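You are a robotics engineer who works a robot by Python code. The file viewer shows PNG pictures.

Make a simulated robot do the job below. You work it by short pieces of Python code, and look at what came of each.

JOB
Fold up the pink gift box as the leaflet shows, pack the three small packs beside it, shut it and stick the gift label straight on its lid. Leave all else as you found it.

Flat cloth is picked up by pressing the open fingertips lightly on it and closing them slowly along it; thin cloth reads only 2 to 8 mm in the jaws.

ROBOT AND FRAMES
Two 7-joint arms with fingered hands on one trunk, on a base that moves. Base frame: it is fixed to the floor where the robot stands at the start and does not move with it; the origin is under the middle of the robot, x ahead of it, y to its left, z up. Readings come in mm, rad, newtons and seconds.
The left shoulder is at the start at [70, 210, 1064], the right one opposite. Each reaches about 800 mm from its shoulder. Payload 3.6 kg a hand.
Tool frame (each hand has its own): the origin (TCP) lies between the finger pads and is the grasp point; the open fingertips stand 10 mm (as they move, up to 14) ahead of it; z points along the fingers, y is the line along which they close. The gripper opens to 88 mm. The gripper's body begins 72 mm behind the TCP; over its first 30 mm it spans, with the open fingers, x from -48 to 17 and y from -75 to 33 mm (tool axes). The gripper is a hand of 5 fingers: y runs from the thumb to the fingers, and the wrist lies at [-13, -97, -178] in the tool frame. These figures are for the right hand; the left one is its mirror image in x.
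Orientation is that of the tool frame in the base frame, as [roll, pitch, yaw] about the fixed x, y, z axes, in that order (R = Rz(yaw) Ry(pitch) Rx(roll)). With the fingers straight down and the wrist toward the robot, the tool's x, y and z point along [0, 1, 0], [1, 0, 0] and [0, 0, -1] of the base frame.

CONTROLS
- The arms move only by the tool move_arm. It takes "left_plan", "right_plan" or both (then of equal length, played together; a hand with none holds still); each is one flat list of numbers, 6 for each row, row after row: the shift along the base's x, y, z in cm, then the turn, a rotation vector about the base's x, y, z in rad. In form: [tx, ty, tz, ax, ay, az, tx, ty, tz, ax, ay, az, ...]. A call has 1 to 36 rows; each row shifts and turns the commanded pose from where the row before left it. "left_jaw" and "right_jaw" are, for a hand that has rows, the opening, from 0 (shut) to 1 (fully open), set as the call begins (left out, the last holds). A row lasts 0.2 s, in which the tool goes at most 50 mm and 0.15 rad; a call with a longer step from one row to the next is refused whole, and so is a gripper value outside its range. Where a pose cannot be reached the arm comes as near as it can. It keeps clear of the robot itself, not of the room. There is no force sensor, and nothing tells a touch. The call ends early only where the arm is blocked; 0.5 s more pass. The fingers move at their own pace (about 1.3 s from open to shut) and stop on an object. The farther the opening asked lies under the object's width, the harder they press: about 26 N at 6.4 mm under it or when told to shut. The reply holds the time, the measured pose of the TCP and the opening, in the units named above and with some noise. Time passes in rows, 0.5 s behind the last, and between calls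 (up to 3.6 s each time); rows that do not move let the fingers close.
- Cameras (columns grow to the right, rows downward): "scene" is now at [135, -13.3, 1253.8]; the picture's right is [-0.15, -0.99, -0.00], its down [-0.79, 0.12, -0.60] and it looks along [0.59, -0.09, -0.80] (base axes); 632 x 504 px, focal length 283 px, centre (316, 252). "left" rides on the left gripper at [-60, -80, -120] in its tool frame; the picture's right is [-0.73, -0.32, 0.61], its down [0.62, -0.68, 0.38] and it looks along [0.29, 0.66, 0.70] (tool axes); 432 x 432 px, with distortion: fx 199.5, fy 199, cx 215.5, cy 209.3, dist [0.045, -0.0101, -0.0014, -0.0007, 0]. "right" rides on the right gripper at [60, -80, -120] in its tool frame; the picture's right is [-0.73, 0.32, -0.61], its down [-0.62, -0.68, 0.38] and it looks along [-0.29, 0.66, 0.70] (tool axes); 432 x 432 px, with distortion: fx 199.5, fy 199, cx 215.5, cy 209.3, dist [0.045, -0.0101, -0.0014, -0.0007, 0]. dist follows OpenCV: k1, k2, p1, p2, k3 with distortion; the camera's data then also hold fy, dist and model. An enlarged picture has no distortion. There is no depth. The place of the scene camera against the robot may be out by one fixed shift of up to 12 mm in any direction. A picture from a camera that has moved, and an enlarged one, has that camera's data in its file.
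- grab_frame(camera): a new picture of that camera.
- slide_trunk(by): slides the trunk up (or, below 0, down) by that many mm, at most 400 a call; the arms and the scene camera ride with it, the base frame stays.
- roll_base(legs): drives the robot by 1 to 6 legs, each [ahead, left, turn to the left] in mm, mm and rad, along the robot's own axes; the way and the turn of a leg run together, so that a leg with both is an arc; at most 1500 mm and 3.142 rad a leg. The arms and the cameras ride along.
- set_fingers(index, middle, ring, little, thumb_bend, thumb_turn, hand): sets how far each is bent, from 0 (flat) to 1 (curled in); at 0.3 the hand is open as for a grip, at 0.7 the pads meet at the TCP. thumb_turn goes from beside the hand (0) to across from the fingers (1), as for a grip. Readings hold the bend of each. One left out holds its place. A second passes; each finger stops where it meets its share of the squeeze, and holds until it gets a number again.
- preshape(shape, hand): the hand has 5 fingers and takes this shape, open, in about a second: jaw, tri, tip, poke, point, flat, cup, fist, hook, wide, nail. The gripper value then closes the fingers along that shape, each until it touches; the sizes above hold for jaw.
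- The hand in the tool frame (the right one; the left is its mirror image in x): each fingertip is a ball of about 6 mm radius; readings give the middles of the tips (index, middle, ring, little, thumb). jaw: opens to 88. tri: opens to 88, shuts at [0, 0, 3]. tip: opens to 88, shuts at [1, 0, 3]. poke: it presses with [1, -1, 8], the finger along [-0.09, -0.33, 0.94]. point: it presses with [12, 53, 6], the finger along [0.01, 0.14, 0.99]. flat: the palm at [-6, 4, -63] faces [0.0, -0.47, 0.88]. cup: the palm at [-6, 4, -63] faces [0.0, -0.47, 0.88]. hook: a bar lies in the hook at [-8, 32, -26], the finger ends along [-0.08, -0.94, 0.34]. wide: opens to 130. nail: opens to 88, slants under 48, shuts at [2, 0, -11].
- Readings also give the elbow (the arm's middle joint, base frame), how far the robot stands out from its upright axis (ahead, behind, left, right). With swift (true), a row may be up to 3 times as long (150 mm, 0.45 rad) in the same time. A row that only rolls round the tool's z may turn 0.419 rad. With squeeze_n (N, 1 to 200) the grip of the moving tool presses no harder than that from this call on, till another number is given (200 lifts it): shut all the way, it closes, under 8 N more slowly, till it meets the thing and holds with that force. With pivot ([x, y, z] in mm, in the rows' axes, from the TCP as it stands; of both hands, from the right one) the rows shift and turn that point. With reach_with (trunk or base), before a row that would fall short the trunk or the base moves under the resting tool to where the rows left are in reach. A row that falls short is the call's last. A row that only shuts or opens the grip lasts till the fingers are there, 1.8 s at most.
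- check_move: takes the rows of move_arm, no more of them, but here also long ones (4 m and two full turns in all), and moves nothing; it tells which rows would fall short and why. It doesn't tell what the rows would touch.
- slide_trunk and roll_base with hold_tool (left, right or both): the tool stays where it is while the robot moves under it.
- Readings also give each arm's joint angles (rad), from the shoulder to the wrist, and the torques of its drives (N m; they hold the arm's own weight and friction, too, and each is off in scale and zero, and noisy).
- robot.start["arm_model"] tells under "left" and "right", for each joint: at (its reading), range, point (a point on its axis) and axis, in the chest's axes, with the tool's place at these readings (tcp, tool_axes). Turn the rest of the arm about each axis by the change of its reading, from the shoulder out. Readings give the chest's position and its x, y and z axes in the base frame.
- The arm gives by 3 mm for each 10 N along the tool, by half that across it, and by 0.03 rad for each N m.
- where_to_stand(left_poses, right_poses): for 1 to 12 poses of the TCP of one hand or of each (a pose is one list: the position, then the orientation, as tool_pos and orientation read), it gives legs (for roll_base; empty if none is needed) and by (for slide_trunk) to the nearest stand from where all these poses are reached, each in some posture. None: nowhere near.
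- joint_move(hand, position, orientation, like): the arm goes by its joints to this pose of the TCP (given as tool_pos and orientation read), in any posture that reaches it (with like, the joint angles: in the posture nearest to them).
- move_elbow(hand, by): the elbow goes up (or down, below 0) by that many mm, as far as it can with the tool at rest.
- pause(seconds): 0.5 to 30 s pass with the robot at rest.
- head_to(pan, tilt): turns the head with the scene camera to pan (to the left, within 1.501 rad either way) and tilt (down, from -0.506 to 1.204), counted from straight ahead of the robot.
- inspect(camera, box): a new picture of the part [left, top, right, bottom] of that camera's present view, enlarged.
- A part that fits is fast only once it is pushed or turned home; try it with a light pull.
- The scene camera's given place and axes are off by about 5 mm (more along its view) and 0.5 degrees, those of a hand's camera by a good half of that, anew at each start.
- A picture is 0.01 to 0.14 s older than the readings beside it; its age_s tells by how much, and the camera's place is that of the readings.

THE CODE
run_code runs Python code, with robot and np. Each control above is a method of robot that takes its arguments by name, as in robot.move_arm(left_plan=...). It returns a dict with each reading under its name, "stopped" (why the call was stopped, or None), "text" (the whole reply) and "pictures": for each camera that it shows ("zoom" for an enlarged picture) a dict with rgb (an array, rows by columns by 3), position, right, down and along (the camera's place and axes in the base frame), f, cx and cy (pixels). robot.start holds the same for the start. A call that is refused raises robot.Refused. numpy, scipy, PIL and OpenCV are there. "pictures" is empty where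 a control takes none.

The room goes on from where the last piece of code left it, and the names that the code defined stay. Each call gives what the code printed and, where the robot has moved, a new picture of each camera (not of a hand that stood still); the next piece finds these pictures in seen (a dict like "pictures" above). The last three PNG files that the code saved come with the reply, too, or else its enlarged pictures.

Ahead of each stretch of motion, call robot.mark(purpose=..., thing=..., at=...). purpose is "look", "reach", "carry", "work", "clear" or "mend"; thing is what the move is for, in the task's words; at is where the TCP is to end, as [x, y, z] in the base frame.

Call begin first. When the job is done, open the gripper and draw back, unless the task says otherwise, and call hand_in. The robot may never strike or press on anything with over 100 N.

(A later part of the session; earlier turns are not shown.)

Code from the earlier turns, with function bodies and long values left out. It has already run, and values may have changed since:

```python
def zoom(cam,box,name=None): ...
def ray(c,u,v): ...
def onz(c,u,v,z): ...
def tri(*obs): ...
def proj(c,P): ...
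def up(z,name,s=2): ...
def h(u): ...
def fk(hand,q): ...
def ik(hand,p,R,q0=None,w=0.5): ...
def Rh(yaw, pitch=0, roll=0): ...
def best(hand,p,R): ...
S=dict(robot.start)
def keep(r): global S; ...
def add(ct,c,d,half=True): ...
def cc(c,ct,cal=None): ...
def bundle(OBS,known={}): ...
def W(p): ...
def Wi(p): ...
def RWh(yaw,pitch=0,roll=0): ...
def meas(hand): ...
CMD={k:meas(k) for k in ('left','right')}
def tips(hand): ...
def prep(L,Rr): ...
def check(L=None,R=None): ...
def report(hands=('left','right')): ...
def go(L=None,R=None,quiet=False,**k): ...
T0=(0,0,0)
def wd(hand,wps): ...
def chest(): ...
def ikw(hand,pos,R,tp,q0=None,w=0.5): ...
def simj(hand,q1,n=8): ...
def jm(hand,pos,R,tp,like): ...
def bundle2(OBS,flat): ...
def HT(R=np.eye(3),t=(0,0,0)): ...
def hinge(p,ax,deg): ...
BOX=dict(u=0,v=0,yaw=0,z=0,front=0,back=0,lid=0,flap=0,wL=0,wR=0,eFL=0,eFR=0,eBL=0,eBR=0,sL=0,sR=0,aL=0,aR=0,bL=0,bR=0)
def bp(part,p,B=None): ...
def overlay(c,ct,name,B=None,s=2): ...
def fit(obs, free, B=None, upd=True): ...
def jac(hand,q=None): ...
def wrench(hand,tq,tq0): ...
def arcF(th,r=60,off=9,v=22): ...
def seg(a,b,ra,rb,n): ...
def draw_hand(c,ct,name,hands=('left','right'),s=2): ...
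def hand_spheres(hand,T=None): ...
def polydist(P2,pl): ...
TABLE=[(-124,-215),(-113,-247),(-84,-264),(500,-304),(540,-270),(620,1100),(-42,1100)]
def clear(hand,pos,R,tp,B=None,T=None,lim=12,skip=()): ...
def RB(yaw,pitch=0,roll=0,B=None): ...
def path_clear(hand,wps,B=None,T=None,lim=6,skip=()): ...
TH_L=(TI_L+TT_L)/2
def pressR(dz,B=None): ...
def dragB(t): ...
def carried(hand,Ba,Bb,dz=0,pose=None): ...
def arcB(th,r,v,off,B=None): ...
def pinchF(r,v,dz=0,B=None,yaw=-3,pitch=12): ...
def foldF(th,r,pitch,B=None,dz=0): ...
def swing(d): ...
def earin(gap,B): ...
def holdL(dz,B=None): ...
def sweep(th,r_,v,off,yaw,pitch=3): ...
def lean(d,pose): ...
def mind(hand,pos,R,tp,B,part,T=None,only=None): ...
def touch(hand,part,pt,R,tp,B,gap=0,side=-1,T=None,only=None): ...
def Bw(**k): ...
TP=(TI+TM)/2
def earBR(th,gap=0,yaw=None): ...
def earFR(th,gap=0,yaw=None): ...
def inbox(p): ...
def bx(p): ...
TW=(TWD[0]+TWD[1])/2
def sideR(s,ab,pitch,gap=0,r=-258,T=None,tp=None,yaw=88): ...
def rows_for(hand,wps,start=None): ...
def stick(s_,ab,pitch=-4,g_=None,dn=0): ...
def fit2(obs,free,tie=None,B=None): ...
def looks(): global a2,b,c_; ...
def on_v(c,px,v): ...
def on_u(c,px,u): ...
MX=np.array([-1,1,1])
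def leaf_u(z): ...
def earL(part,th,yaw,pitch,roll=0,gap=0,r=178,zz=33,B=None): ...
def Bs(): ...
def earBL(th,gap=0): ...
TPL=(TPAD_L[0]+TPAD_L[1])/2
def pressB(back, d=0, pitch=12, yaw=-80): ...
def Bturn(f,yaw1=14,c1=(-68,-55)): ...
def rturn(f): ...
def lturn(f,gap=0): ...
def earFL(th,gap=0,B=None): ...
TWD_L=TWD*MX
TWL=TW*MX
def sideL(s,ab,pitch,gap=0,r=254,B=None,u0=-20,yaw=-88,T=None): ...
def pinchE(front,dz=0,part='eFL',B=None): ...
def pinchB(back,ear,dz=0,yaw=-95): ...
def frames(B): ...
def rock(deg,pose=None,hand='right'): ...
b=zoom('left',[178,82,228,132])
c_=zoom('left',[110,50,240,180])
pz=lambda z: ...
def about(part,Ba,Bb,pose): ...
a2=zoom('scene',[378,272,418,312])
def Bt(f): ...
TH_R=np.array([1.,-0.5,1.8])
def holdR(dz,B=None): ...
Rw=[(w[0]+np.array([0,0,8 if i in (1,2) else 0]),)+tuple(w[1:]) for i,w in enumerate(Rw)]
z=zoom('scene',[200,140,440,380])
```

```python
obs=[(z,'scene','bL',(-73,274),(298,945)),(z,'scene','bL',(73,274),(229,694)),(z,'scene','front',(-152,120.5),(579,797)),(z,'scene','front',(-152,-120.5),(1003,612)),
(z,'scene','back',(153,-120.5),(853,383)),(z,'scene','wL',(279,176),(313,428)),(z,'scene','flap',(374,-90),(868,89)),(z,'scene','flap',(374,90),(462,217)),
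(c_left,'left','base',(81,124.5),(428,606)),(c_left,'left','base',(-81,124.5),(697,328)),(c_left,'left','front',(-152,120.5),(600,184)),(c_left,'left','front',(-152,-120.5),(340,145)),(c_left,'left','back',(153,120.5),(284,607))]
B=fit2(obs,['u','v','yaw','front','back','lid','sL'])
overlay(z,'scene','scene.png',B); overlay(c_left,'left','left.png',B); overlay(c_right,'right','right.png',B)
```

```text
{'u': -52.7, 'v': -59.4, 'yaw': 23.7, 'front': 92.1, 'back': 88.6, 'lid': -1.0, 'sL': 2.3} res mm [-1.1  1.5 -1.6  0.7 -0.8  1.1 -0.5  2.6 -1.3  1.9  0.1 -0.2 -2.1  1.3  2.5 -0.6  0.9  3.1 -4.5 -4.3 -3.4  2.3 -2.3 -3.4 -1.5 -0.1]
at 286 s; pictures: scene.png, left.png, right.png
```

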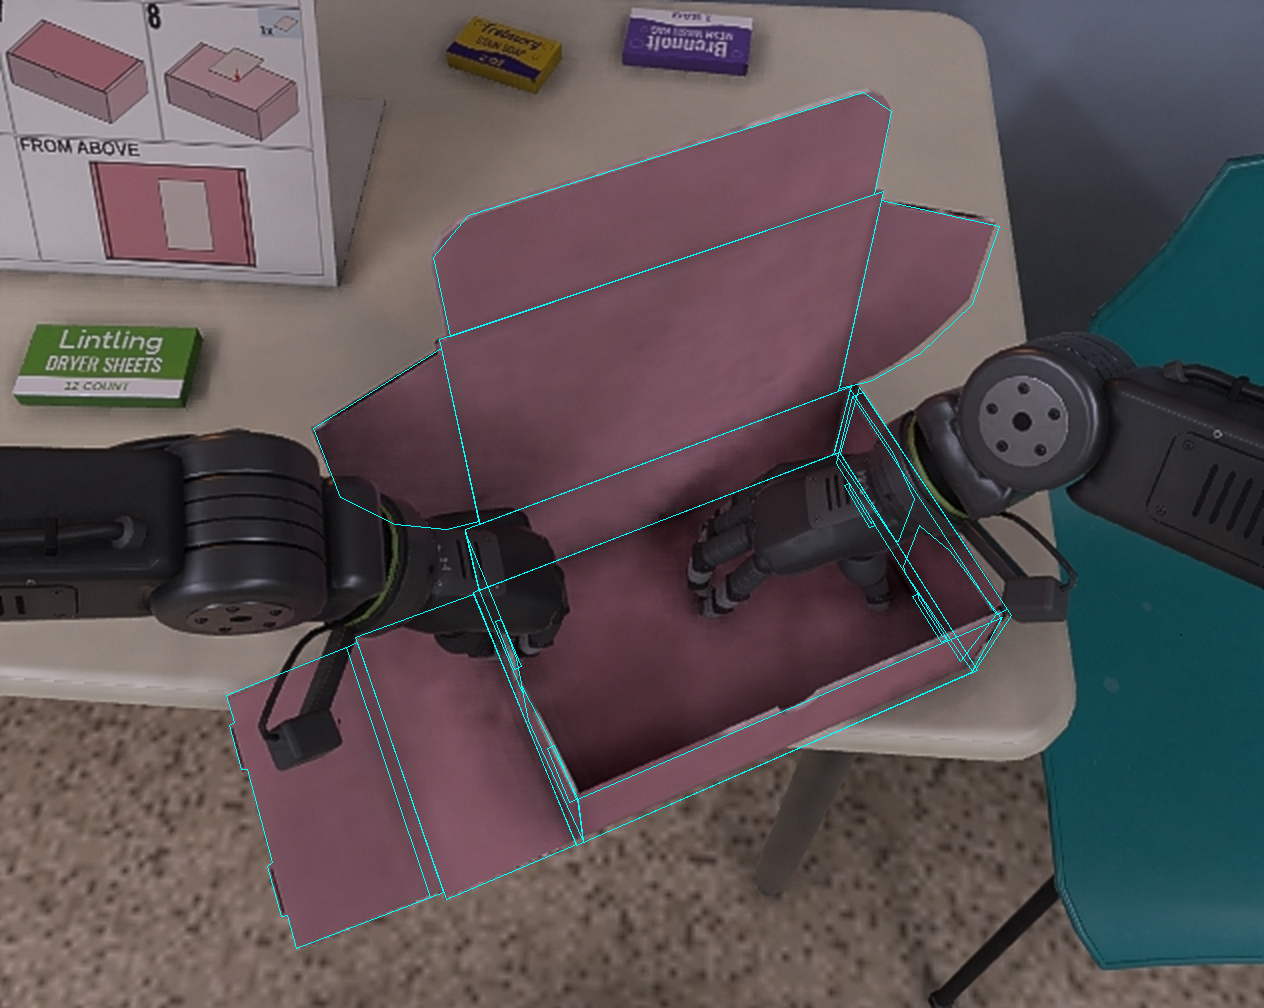

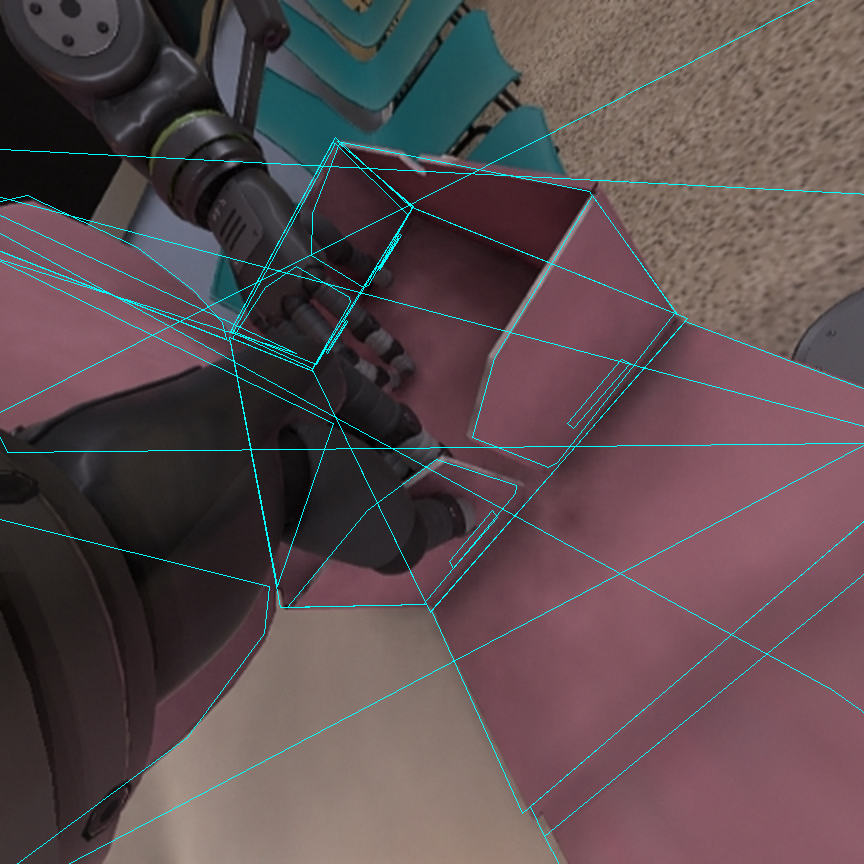

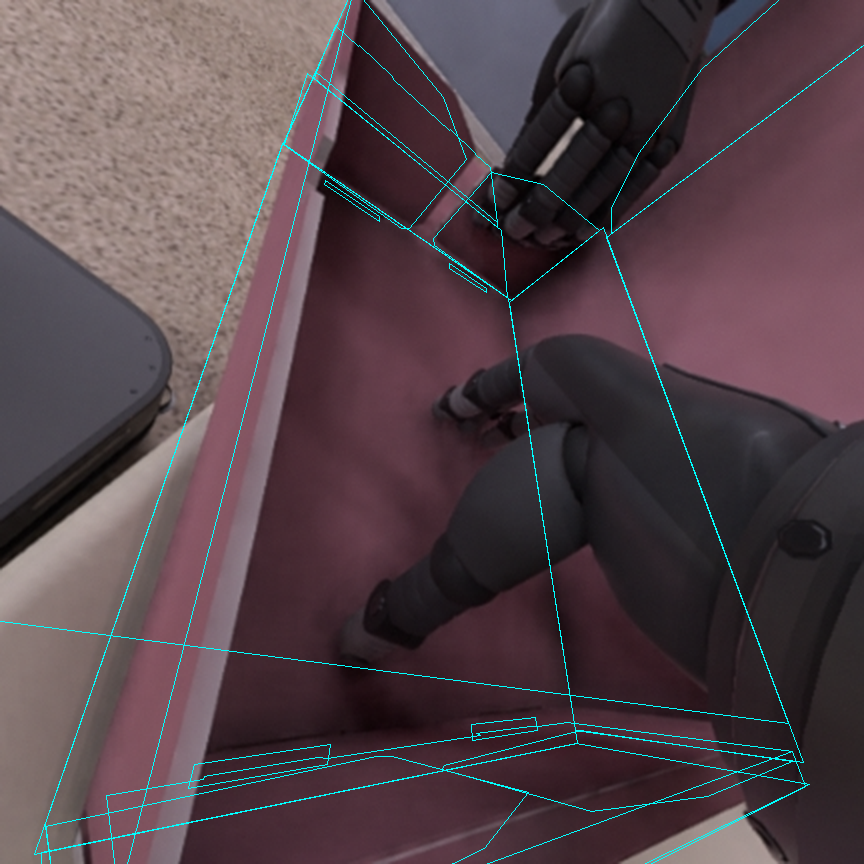

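```python
BOX.update(B); BOX['sL']=0
import linecache,re
ks=sorted([k for k in linecache.cache if re.match(r'.*code\d+',str(k))],key=lambda k:int(re.findall(r'\d+',k)[-1]))
print(len(ks),ks[-3:])
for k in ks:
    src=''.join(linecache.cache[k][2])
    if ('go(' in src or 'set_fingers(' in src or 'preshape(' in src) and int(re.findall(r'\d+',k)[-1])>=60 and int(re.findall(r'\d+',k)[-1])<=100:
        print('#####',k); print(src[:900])
```

```text
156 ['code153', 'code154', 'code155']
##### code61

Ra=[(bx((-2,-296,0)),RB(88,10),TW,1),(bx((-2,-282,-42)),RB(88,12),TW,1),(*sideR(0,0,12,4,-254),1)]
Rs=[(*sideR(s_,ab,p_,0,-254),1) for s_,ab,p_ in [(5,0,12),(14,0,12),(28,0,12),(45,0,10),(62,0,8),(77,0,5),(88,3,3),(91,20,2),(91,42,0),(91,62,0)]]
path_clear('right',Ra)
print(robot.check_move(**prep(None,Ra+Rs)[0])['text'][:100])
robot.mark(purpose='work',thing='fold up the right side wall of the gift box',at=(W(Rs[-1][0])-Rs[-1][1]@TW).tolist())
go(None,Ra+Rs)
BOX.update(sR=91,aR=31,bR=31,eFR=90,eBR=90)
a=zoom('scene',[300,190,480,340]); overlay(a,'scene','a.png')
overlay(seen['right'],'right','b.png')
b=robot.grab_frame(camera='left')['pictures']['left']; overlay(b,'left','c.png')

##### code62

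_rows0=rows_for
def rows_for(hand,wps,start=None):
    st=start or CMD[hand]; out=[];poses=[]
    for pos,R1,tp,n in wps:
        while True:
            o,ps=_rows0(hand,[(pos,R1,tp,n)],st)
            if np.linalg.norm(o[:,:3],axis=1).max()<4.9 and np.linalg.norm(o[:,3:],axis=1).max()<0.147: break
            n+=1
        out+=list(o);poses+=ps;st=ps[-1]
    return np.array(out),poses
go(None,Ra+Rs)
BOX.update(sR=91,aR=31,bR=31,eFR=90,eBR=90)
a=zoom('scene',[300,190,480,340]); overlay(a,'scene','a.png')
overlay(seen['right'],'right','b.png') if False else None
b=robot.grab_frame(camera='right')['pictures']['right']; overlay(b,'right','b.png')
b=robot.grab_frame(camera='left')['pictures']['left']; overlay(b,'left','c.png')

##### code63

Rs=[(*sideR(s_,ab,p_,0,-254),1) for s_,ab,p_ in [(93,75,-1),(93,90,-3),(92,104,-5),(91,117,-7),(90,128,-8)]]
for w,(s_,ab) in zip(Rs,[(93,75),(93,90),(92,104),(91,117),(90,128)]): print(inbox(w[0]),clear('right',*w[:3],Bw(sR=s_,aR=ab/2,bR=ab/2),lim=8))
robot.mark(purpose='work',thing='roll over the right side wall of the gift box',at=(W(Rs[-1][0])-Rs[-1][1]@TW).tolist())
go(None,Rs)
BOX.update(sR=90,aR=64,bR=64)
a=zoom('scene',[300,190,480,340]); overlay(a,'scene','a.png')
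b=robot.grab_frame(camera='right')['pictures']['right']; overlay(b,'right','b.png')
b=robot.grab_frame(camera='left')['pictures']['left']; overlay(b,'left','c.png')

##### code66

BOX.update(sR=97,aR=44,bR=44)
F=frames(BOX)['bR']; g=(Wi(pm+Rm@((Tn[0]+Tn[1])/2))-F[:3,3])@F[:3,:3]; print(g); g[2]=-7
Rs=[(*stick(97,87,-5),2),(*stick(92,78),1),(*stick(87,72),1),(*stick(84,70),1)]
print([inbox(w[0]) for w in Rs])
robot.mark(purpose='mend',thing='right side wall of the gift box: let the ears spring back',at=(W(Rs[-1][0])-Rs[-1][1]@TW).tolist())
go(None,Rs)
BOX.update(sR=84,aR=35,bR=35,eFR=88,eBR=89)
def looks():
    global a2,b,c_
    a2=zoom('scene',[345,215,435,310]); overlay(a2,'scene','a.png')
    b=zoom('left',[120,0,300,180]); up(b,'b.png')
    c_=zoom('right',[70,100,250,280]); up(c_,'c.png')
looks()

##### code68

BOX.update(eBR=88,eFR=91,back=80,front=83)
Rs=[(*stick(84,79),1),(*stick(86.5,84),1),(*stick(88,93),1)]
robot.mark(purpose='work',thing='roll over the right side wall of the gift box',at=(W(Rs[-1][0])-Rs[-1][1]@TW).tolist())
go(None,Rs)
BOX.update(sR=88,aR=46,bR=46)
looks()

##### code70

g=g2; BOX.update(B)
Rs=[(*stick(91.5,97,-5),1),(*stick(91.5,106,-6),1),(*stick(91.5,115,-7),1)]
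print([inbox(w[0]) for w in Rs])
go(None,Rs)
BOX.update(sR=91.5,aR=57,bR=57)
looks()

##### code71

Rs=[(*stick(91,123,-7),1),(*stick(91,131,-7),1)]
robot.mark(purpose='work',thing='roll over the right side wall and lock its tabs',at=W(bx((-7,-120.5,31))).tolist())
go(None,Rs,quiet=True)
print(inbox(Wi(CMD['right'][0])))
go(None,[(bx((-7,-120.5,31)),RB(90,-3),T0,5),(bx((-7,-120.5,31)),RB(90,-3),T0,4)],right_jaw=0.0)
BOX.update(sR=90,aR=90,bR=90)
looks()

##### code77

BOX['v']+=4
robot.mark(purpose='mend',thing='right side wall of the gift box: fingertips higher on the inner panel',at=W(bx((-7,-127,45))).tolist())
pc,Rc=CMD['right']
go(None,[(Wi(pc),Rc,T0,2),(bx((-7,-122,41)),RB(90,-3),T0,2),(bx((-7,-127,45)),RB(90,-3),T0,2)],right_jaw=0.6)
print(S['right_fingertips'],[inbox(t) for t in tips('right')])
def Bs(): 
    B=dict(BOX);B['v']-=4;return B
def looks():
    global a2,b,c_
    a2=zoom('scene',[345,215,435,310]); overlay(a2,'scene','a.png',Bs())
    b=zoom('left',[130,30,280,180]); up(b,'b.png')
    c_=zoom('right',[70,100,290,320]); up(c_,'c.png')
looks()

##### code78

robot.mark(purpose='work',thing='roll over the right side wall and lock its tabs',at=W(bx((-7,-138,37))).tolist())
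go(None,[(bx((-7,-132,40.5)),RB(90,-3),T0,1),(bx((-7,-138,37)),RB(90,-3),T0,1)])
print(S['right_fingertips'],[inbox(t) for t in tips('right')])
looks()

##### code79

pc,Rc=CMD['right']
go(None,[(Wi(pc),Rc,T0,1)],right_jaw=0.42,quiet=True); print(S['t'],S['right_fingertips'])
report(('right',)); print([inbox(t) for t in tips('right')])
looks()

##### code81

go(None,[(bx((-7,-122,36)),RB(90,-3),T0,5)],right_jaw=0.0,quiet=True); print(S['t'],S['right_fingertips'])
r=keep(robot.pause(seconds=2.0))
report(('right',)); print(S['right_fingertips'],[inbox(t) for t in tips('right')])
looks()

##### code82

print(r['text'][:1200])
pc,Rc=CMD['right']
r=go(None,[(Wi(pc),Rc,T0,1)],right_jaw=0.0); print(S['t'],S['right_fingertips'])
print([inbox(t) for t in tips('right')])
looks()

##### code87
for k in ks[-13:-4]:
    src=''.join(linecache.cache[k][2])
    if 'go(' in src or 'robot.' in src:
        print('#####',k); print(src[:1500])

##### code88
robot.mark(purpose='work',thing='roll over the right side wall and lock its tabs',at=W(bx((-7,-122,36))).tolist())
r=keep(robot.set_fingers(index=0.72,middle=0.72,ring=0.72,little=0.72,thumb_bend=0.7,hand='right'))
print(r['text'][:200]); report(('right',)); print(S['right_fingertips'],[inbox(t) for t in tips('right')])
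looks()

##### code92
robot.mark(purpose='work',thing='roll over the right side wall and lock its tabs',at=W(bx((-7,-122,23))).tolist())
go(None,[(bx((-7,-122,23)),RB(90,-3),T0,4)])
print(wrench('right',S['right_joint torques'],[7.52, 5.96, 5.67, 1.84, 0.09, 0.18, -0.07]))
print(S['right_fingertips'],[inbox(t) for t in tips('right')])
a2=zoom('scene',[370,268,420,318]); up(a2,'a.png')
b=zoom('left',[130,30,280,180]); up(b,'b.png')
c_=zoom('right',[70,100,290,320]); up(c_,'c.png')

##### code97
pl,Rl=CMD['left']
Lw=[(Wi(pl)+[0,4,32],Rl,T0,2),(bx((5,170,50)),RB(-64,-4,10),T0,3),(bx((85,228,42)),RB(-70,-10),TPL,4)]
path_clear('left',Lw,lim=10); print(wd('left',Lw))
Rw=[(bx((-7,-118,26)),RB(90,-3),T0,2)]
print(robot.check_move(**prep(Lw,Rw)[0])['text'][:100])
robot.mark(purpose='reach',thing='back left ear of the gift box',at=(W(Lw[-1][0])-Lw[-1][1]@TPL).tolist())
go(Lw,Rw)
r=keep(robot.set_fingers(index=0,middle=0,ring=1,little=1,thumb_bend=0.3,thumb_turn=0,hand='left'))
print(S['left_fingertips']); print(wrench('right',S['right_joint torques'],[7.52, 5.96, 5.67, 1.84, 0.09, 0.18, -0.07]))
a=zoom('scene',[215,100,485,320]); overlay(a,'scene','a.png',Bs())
at 286 s; pictures: none, as the robot has not moved
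```

```python
U0=-12
pl,Rl=CMD['left']; print(inbox(Wi(pl)), S['left_fingertips'])
L0=[(Wi(pl),Rl,T0,3)]
La=[(bx((18,128,84)),RB(-93,0,6),T0,2),(bx((5,175,98)),RB(-90,4,2),T0,2),(bx((U0,255,50)),RB(-88,8),TWL,3),(bx((U0,298,4)),RB(-88,10),TWL,2),(bx((U0,284,-42)),RB(-88,12),TWL,2),(*sideL(0,0,12,4,u0=U0),1)]
path_clear('left',L0+La,T=TWD_L,lim=8)
Ls=[(*sideL(s_,ab,p_,0,u0=U0),1) for s_,ab,p_ in [(5,0,12),(14,0,12),(28,0,12),(45,0,10),(62,0,8),(77,0,5),(87,3,3),(89,20,2),(89,42,0),(89,62,0)]]
print([inbox(w[0]).round() for w in Ls])
check(L0+La+Ls,None); print(wd('left',La+Ls))
for w,(s_,ab) in zip(Ls,[(5,0),(14,0),(28,0),(45,0),(62,0),(77,0),(87,3),(89,20),(89,42),(89,62)]): print(clear('left',*w[:3],Bw(sL=s_,aL=ab/2,bL=ab/2),T=TWD_L,lim=10))
```

```text
[ 25.1 120.5  39.3] [[-4.7, 2.8, 3.0], [9.3, 1.5, 2.0], [21.2, -1.1, -0.6], [35.7, 3.5, -11.0], [-1.0, -7.9, 2.2]]
   left 16 {'bL:f1': 0.1, 'bL:f0': 6.2}
[array([-12., 257., -34.]), array([-12., 259.,  -4.]), array([-12., 251.,  37.]), array([-12., 230.,  78.]), array([-12., 198., 108.]), array([-12., 164., 124.]), array([-12., 138., 129.]), array([-12., 117., 130.]), array([-12.,  98., 123.]), array([-12.,  83., 111.])]
26 rows: every row is in reach
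left fingertips at the last pose, as now bent (base frame): [[444.0, -396.0, 858.0], [455.0, -387.0, 859.0], [464.0, -377.0, 862.0], [478.0, -372.0, 872.0], [441.0, -385.0, 859.0]]
[351. 330. 313. 297. 295. 299. 310. 327. 353. 380. 400. 421. 422. 409. 384. 349. 308. 279. 264. 264. 269. 280. 293.]
{'bL:f1': -0.9, 'bL:f2': 9.7, 'bL:f0': 6.0}
{'bL:f1': -0.0, 'bL:f2': 9.9, 'bL:f0': 6.3}
{'bL:f1': -0.0, 'bL:f2': 9.2, 'bL:f0': 5.3, 'bL:f3': 9.1}
{'bL:f1': -0.2, 'bL:f2': 9.4, 'bL:f0': 5.3, 'bL:f3': 6.3}
{'bL:f1': -0.2, 'bL:f2': 9.1, 'bL:f0': 4.6, 'bL:f3': 5.6}
{'bL:f1': -0.1, 'bL:f2': 7.5, 'bL:f0': 2.9, 'bL:f3': 5.6}
{'bL:f1': -0.1, 'bL:f2': 5.8, 'bL:f0': 1.5, 'bL:f3': 7.2}
{'bL:f1': -0.3, 'bL:f2': 5.0, 'bL:f0': 1.7}
{'bL:f1': -0.3, 'bL:f2': 3.5, 'bL:f0': 1.7}
{'bL:f1': -0.2, 'bL:f2': 1.8, 'bL:f0': 1.6}
at 286 s; pictures: scene
```

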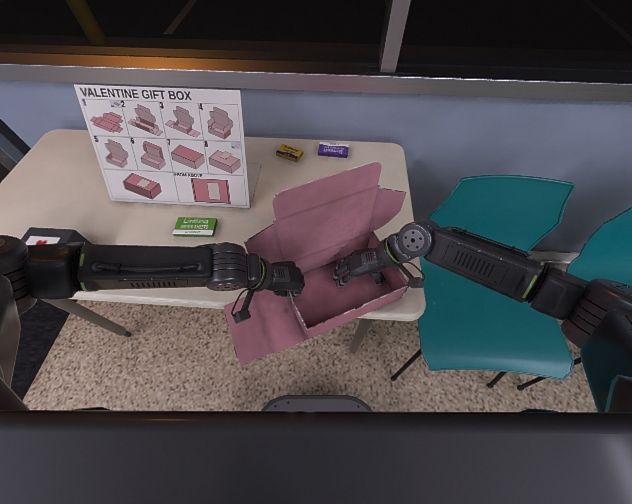

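```python
robot.mark(purpose='reach',thing='left side wall of the gift box',at=(W(La[-1][0])-La[-1][1]@TWL).tolist())
L0=[(Wi(pl),Rl,T0,2)]
r=go(L0+La,None,left_jaw=1.0)
print(S['left_fingertips'])
for cam in ['left','right']:
    c=robot.grab_frame(camera=cam)['pictures'][cam]; globals()['c_'+cam]=c
z=zoom('scene',[170,160,420,390]); 
overlay(z,'scene','scene.png'); overlay(c_left,'left','left.png'); overlay(c_right,'right','right.png')
```

```text
left tcp [-196.   227.9  684.7] err [-0.2  0.3 -3.4] rot [-0.1  0.1  0.5] w 129.4 elbow [-300.1  483.1 1095. ]
   tips [[-171.4, 166.9, 711.3], [-158.3, 172.0, 710.7], [-145.7, 178.8, 713.1], [-134.8, 193.0, 729.4], [-227.4, 292.7, 681.7]]
   q [0.761, 1.157, -2.047, 1.772, 0.99, 0.281, -0.293] tq [4.83, 7.19, 0.84, 2.28, 0.11, 0.46, 0.0] bend [0.13, 0.15, 0.12, 0.0, 0.0, 1.0]
[[-4.9, 69.7, -12.4], [9.1, 70.7, -11.6], [23.4, 70.7, -14.0], [39.4, 66.3, -31.7], [0.4, -71.1, -12.1]]
at 291 s; pictures: scene, right, left, scene.png, left.png, right.png
```

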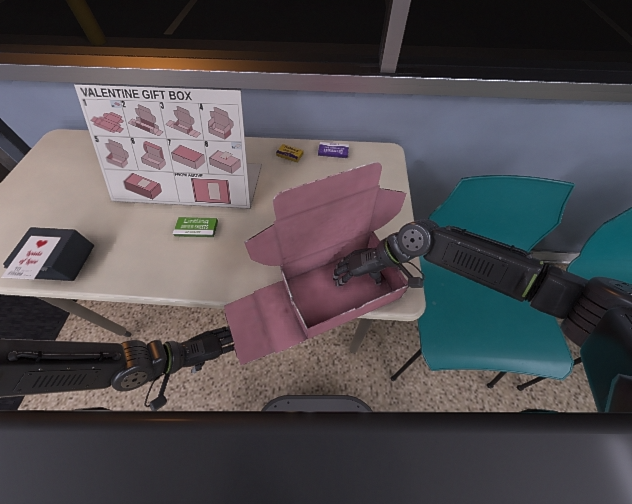

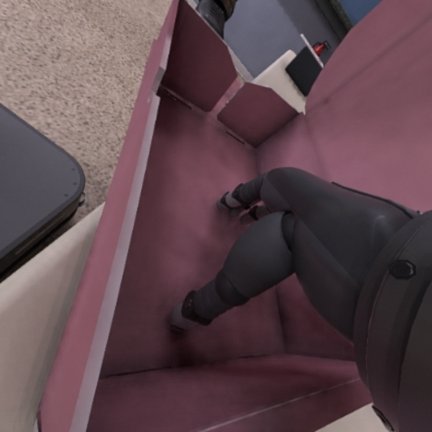

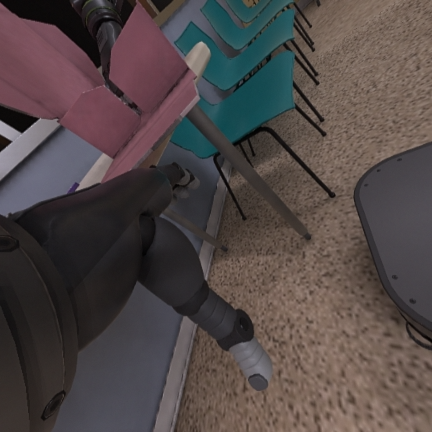

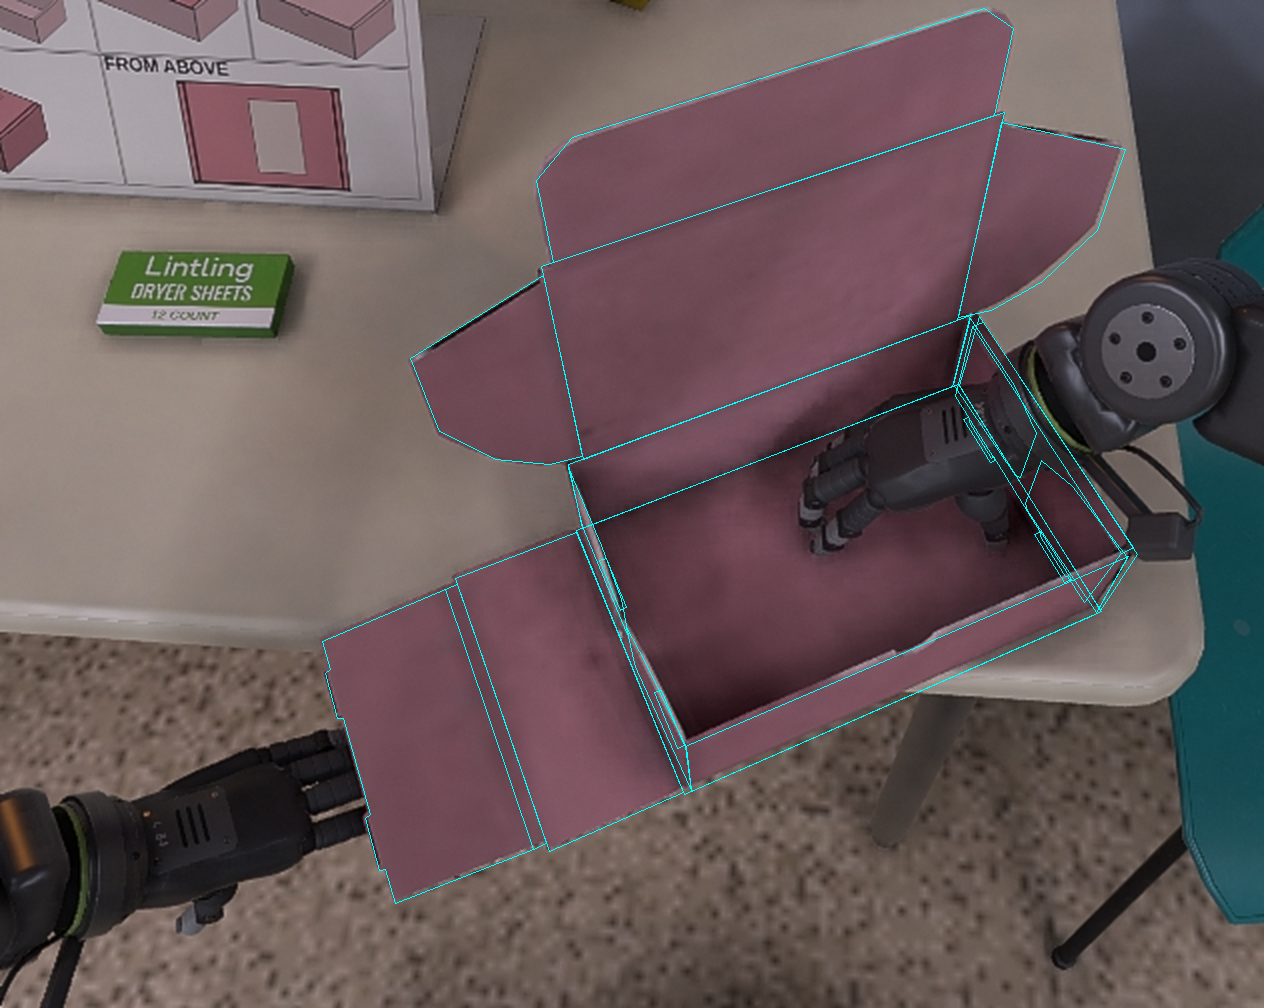

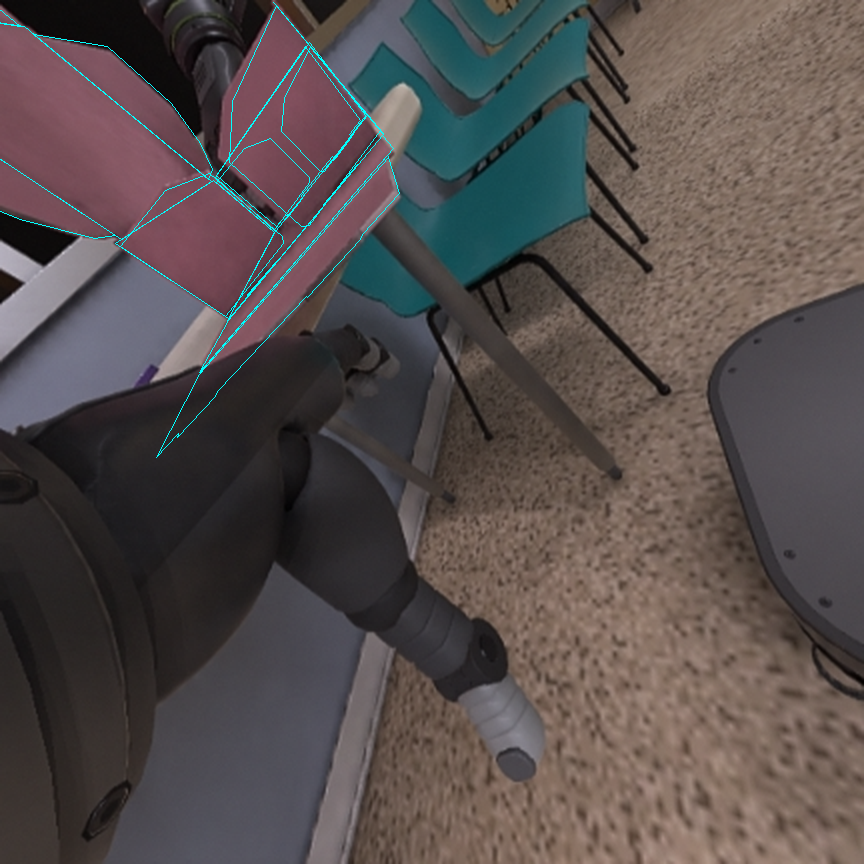

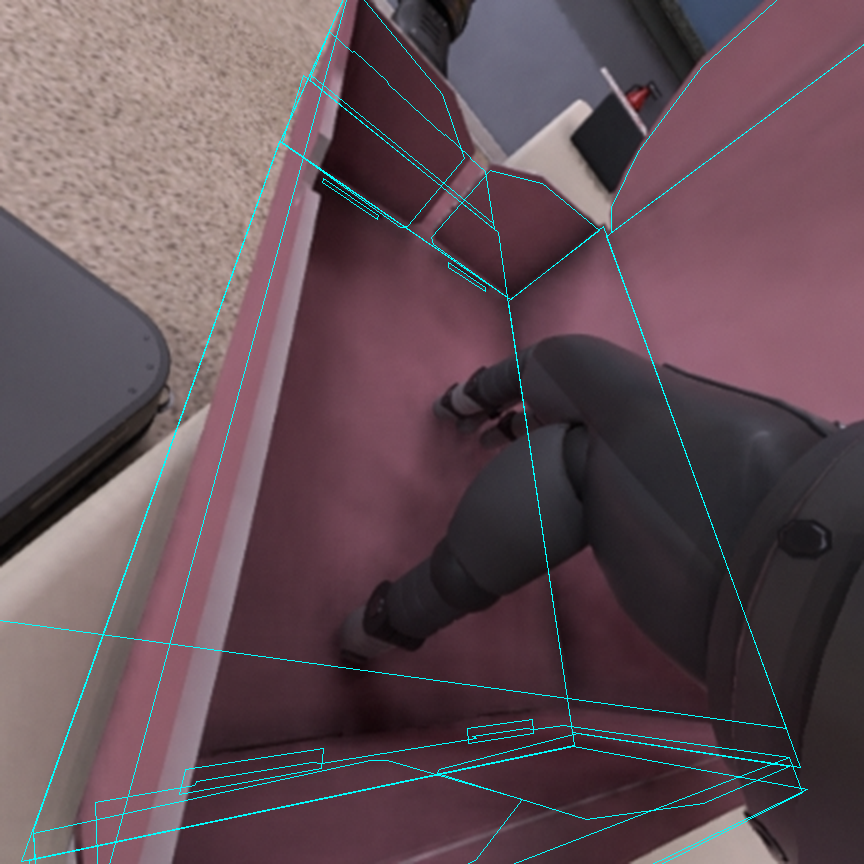

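```python
Z_label1=zoom('scene',[0,215,100,295]); Z_green1=zoom('scene',[160,200,230,255]); Z_leaf1=zoom('scene',[170,165,245,215])
up(Z_label1,'l1.png')
Ls=[(*sideL(s_,ab,p_,0,u0=U0),1) for s_,ab,p_ in [(5,0,12),(14,0,12),(28,0,12),(45,0,10),(62,0,8),(77,0,5),(86,3,3),(88,20,2),(88,40,0)]]
robot.mark(purpose='work',thing='fold up the left side wall of the gift box',at=(W(Ls[-1][0])-Ls[-1][1]@TWL).tolist())
r=go(Ls,None)
BOX.update(sL=88,aL=20,bL=20)
print([inbox(t).round(1) for t in tips('left')])
def looksL(sb=[230,225,350,345]):
    global a2,b,c_
    a2=zoom('scene',sb); overlay(a2,'scene','a.png')
    b=robot.grab_frame(camera='left')['pictures']['left']; overlay(b,'left','b.png')
    c_=zoom('right',[130,0,330,200]); overlay(c_,'right','c.png')
looksL()
```

```text
left tcp [-137.1   94.   873.8] err [-0.9  2.5 -2.1] rot [-0.3  0.1  0.6] w 129.9 elbow [-244.   463.  1112.8]
   tips [[-110.6, 30.4, 886.4], [-97.9, 35.4, 885.5], [-84.7, 41.1, 888.0], [-72.3, 52.2, 905.6], [-168.2, 158.0, 885.6]]
   q [1.0, 1.044, -1.618, 2.384, 0.742, -0.805, 0.393] tq [7.53, 2.74, 3.01, 2.92, -0.03, 0.79, 0.04] bend [0.14, 0.16, 0.12, 0.0, 0.0, 1.0]
[array([-16.9, 105.5, 123.4]), array([ -3.3, 105.1, 122.5]), array([ 11. , 104.9, 125. ]), array([ 26.9, 110.1, 142.6]), array([-18.5, 245.5, 122.6])]
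at 293 s; pictures: scene, right, left, a.png, b.png, c.png
```

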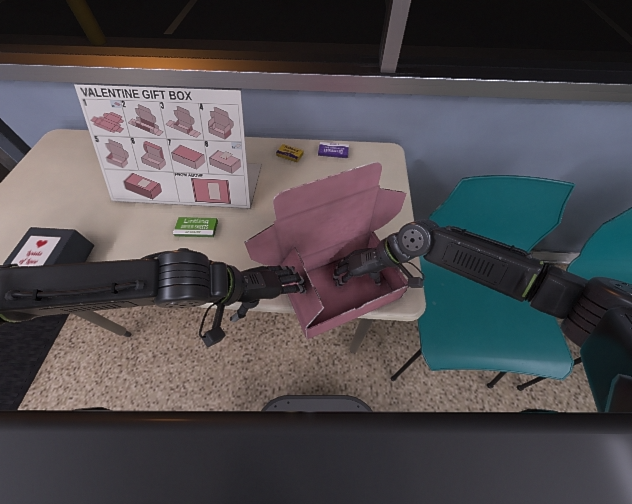

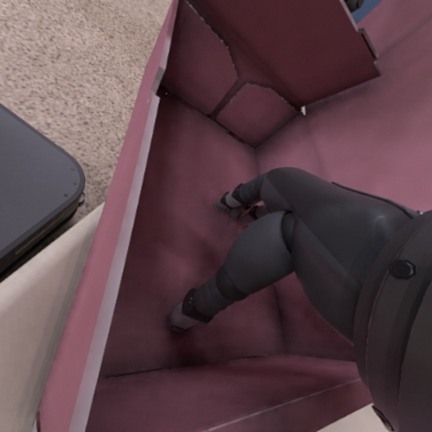

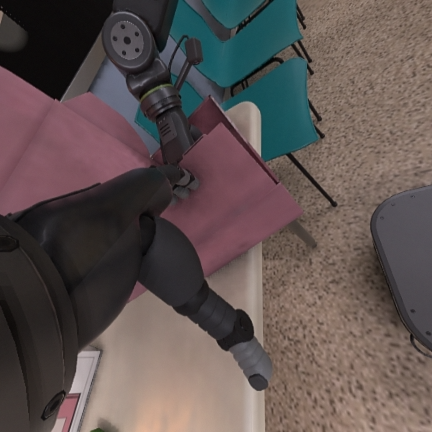

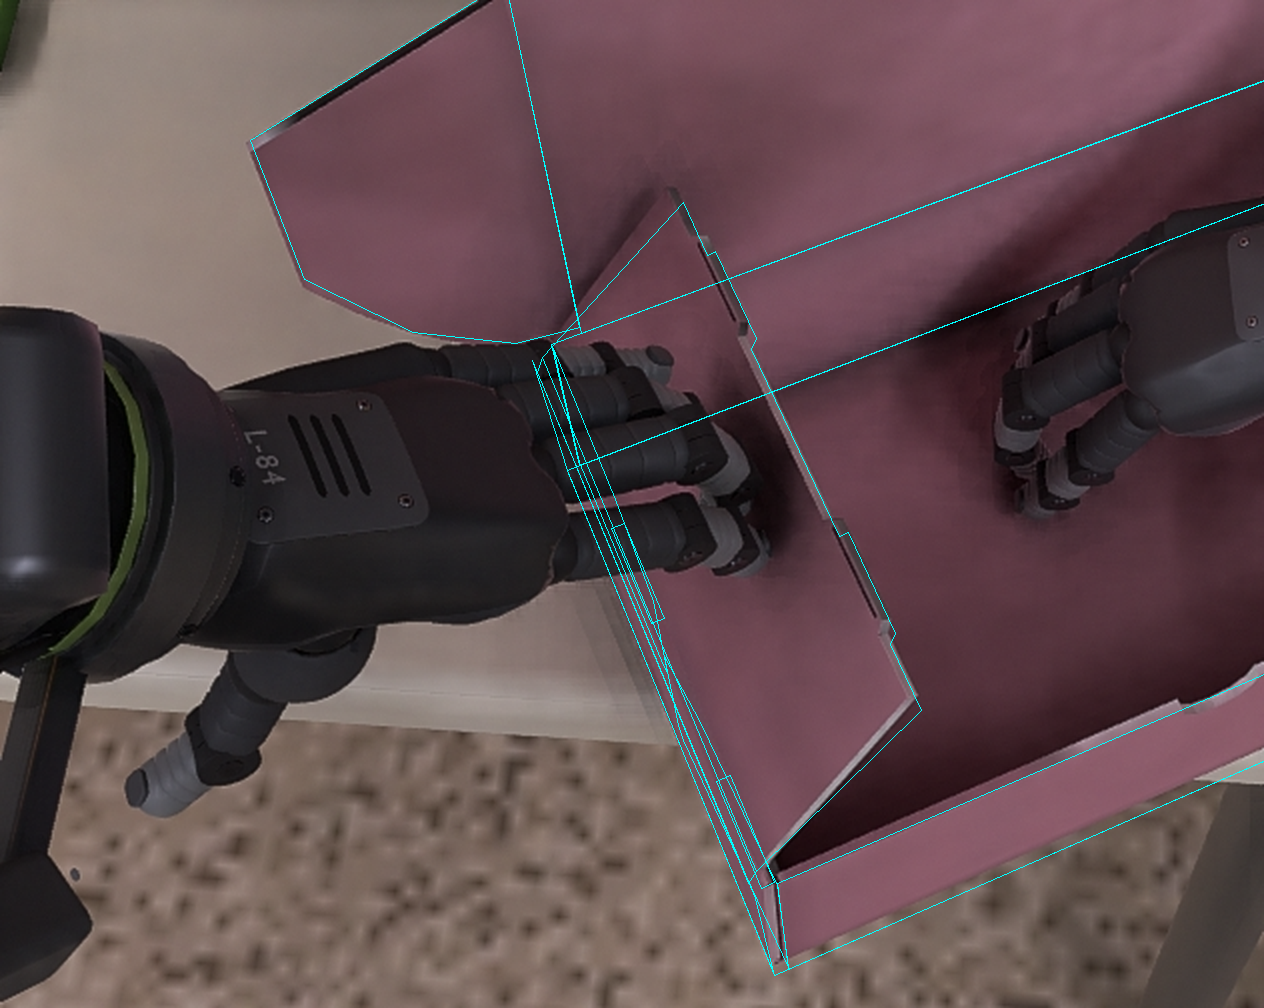

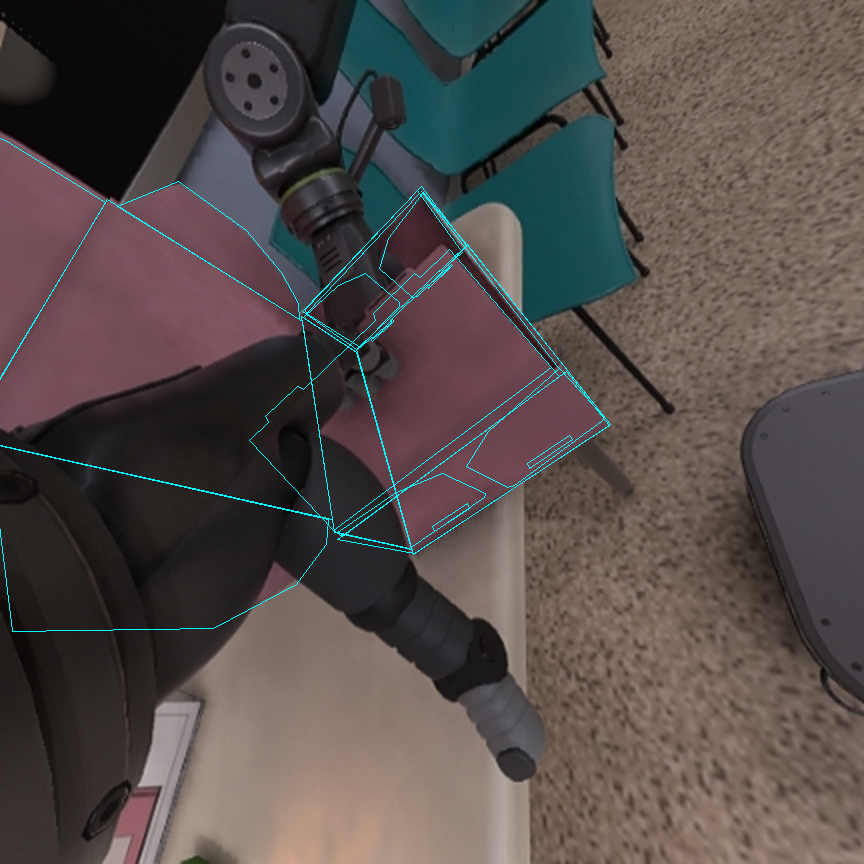

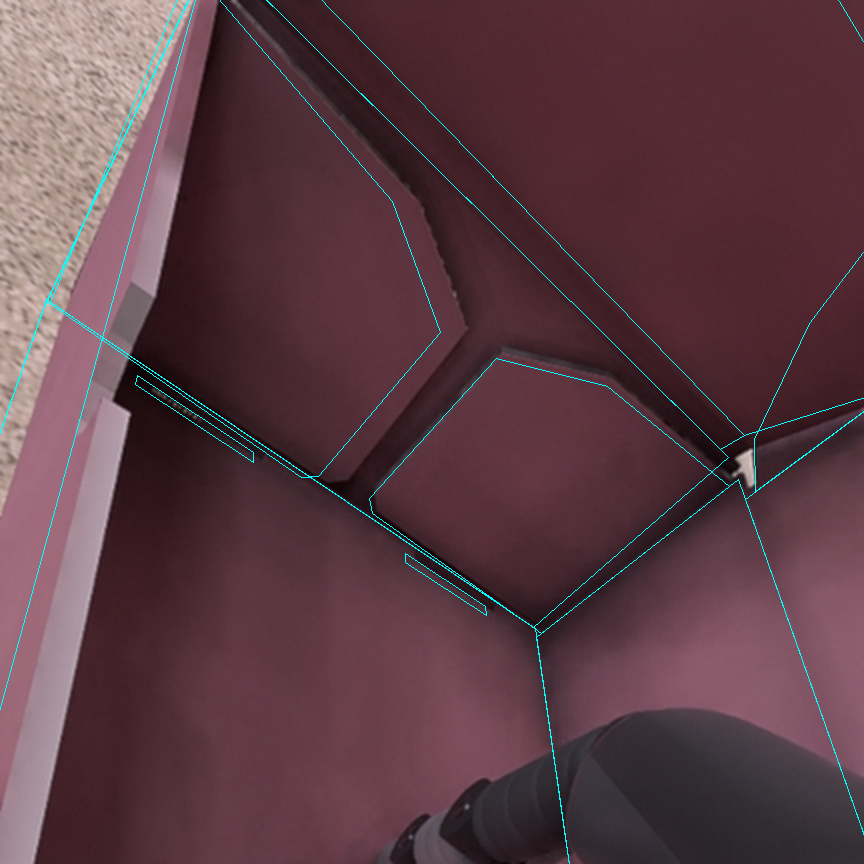

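```python
obs=[(c_,'right','eFL',(-134,194.5),(467,327)),(c_,'right','eFL',(-146.5,168.5),(420,203)),(c_,'right','eFL',(-86,194.5),(347,480)),
(c_,'right','eBL',(134,194.5),(500,355)),(c_,'right','eBL',(146.5,168.5),(608,378)),(c_,'right','eBL',(86,194.5),(368,497)),(c_,'right','base',(81,120.5),(537,628)),
(a2,'scene','front',(-152,120.5),(779,878)),(a2,'scene','bL',(-73,274),(916,700)),(a2,'scene','bL',(73,274),(677,190)),(a2,'scene','base',(-81,124.5),(778,963)),
(a2,'scene','wL',(279,176),(249,147))]
B=fit2(obs,['u','v','yaw','front','back','eFL','eBL','sL','aL'],tie={'bL':'aL'})
overlay(c_,'right','c.png',B); overlay(a2,'scene','a.png',B)
up(zoom('left',[200,90,330,260]),'b.png')
```

```text
{'u': -46.5, 'v': -55.8, 'yaw': 24.9, 'front': 89.1, 'back': 90.2, 'eFL': 90.7, 'eBL': 84.5, 'sL': 85.3, 'aL': 23.9} res mm [-2.4  0.7 -4.1 -1.2 -2.3  0.5 -1.   0.1 -0.5  1.6  2.9 -0.7  2.7  3.5  0.1 -0.   0.7 -2.  -1.   1.5 -1.9 -1.4 -1.6  0.9]
at 293 s; pictures: c.png, a.png, b.png
```

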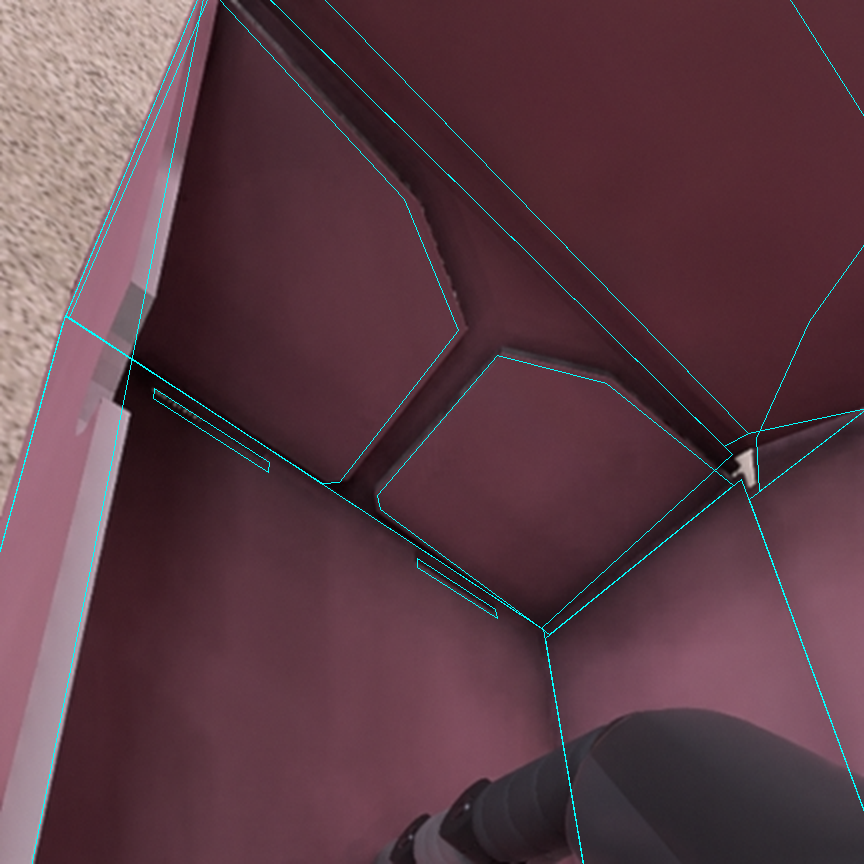

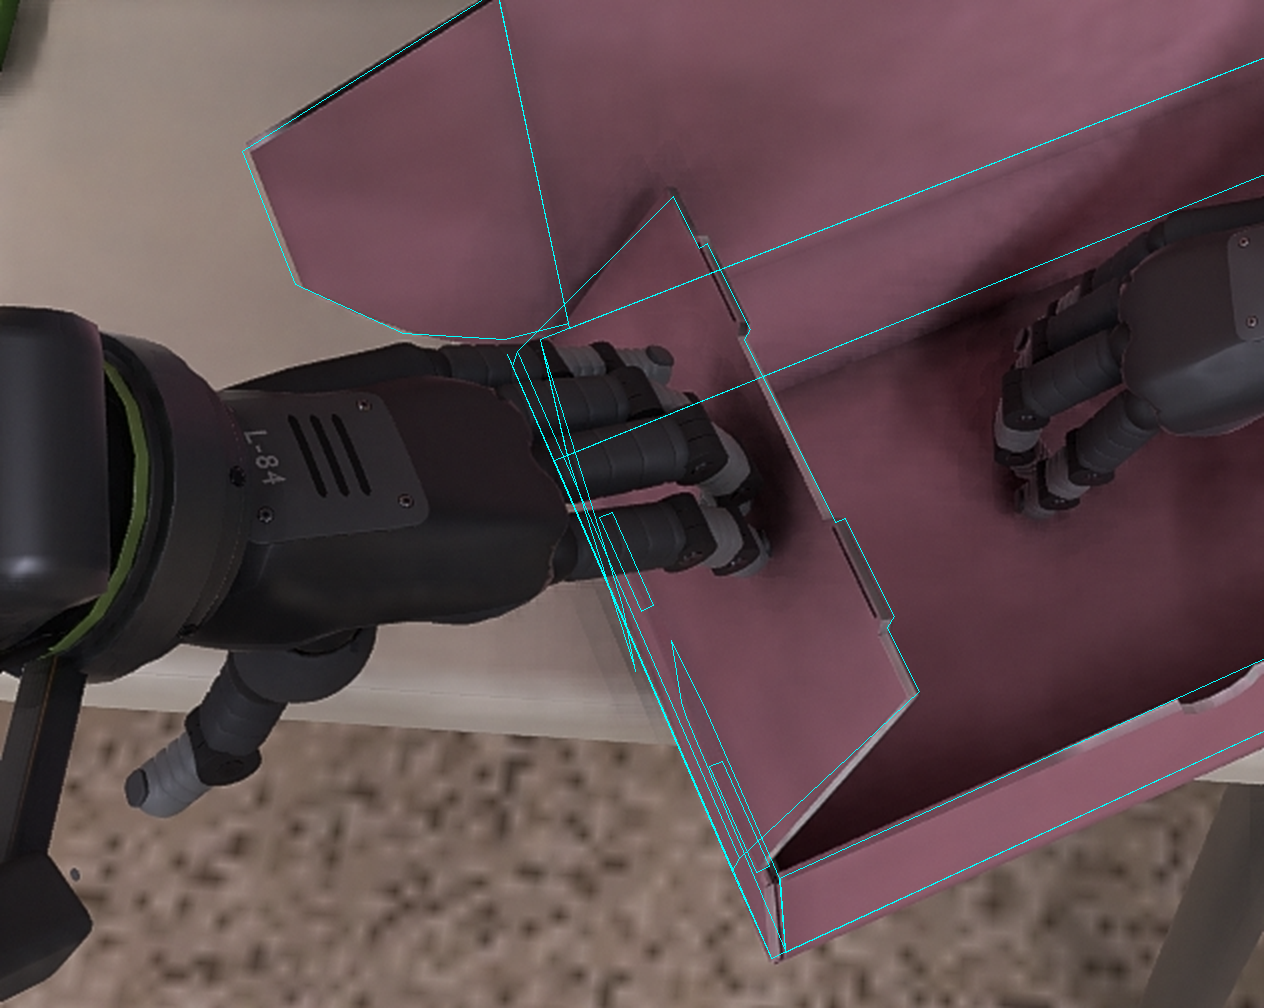

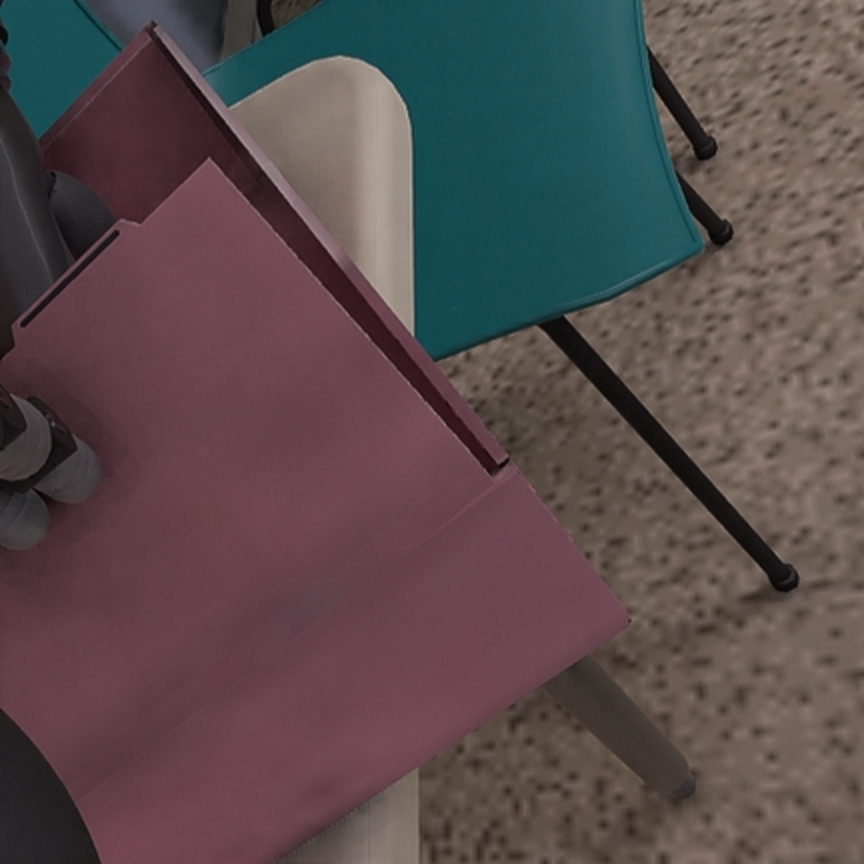

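```python
obs=[(a2,'scene','front',(-152,120.5),(779,878)),(a2,'scene','bL',(-73,274),(916,700)),(a2,'scene','bL',(73,274),(677,190)),(a2,'scene','base',(-81,124.5),(778,963)),
(a2,'scene','wL',(279,176),(249,147)),(a2,'scene','bL',(-76,204),(778,862)),(a2,'scene','bL',(76,204),(572,325))]
B=fit2(obs,['u','v','sL','aL'],tie={'bL':'aL'})
overlay(a2,'scene','a.png',B)
F=frames(B)['bL']; 
for t in tips('left'): print(((t-F[:3,3])@F[:3,:3]).round(1))
pm,Rm=meas('left'); print(((Wi(pm+Rm@TWL)-F[:3,3])@F[:3,:3]).round(1), ((Wi(CMD['left'][0]+CMD['left'][1]@TWL)-F[:3,3])@F[:3,:3]).round(1))
```

```text
{'u': -51.2, 'v': -59.6, 'sL': 93.8, 'aL': 12.8} res mm [-0.2 -0.3 -0.  -0.7 -0.1 -0.7 -0.7  1.9  0.7 -2.9  1.5 -2.2 -1.1  4.9]
[-18.2 248.2 -11.8]
[ -4.6 247.7 -11. ]
[  9.8 249.9 -12.1]
[ 25.6 262.7 -25.3]
[ -19.8  178.7 -133.4]
[-12.2 248.1 -10.3] [-13.3 251.   -8.9]
at 293 s; pictures: a.png
```

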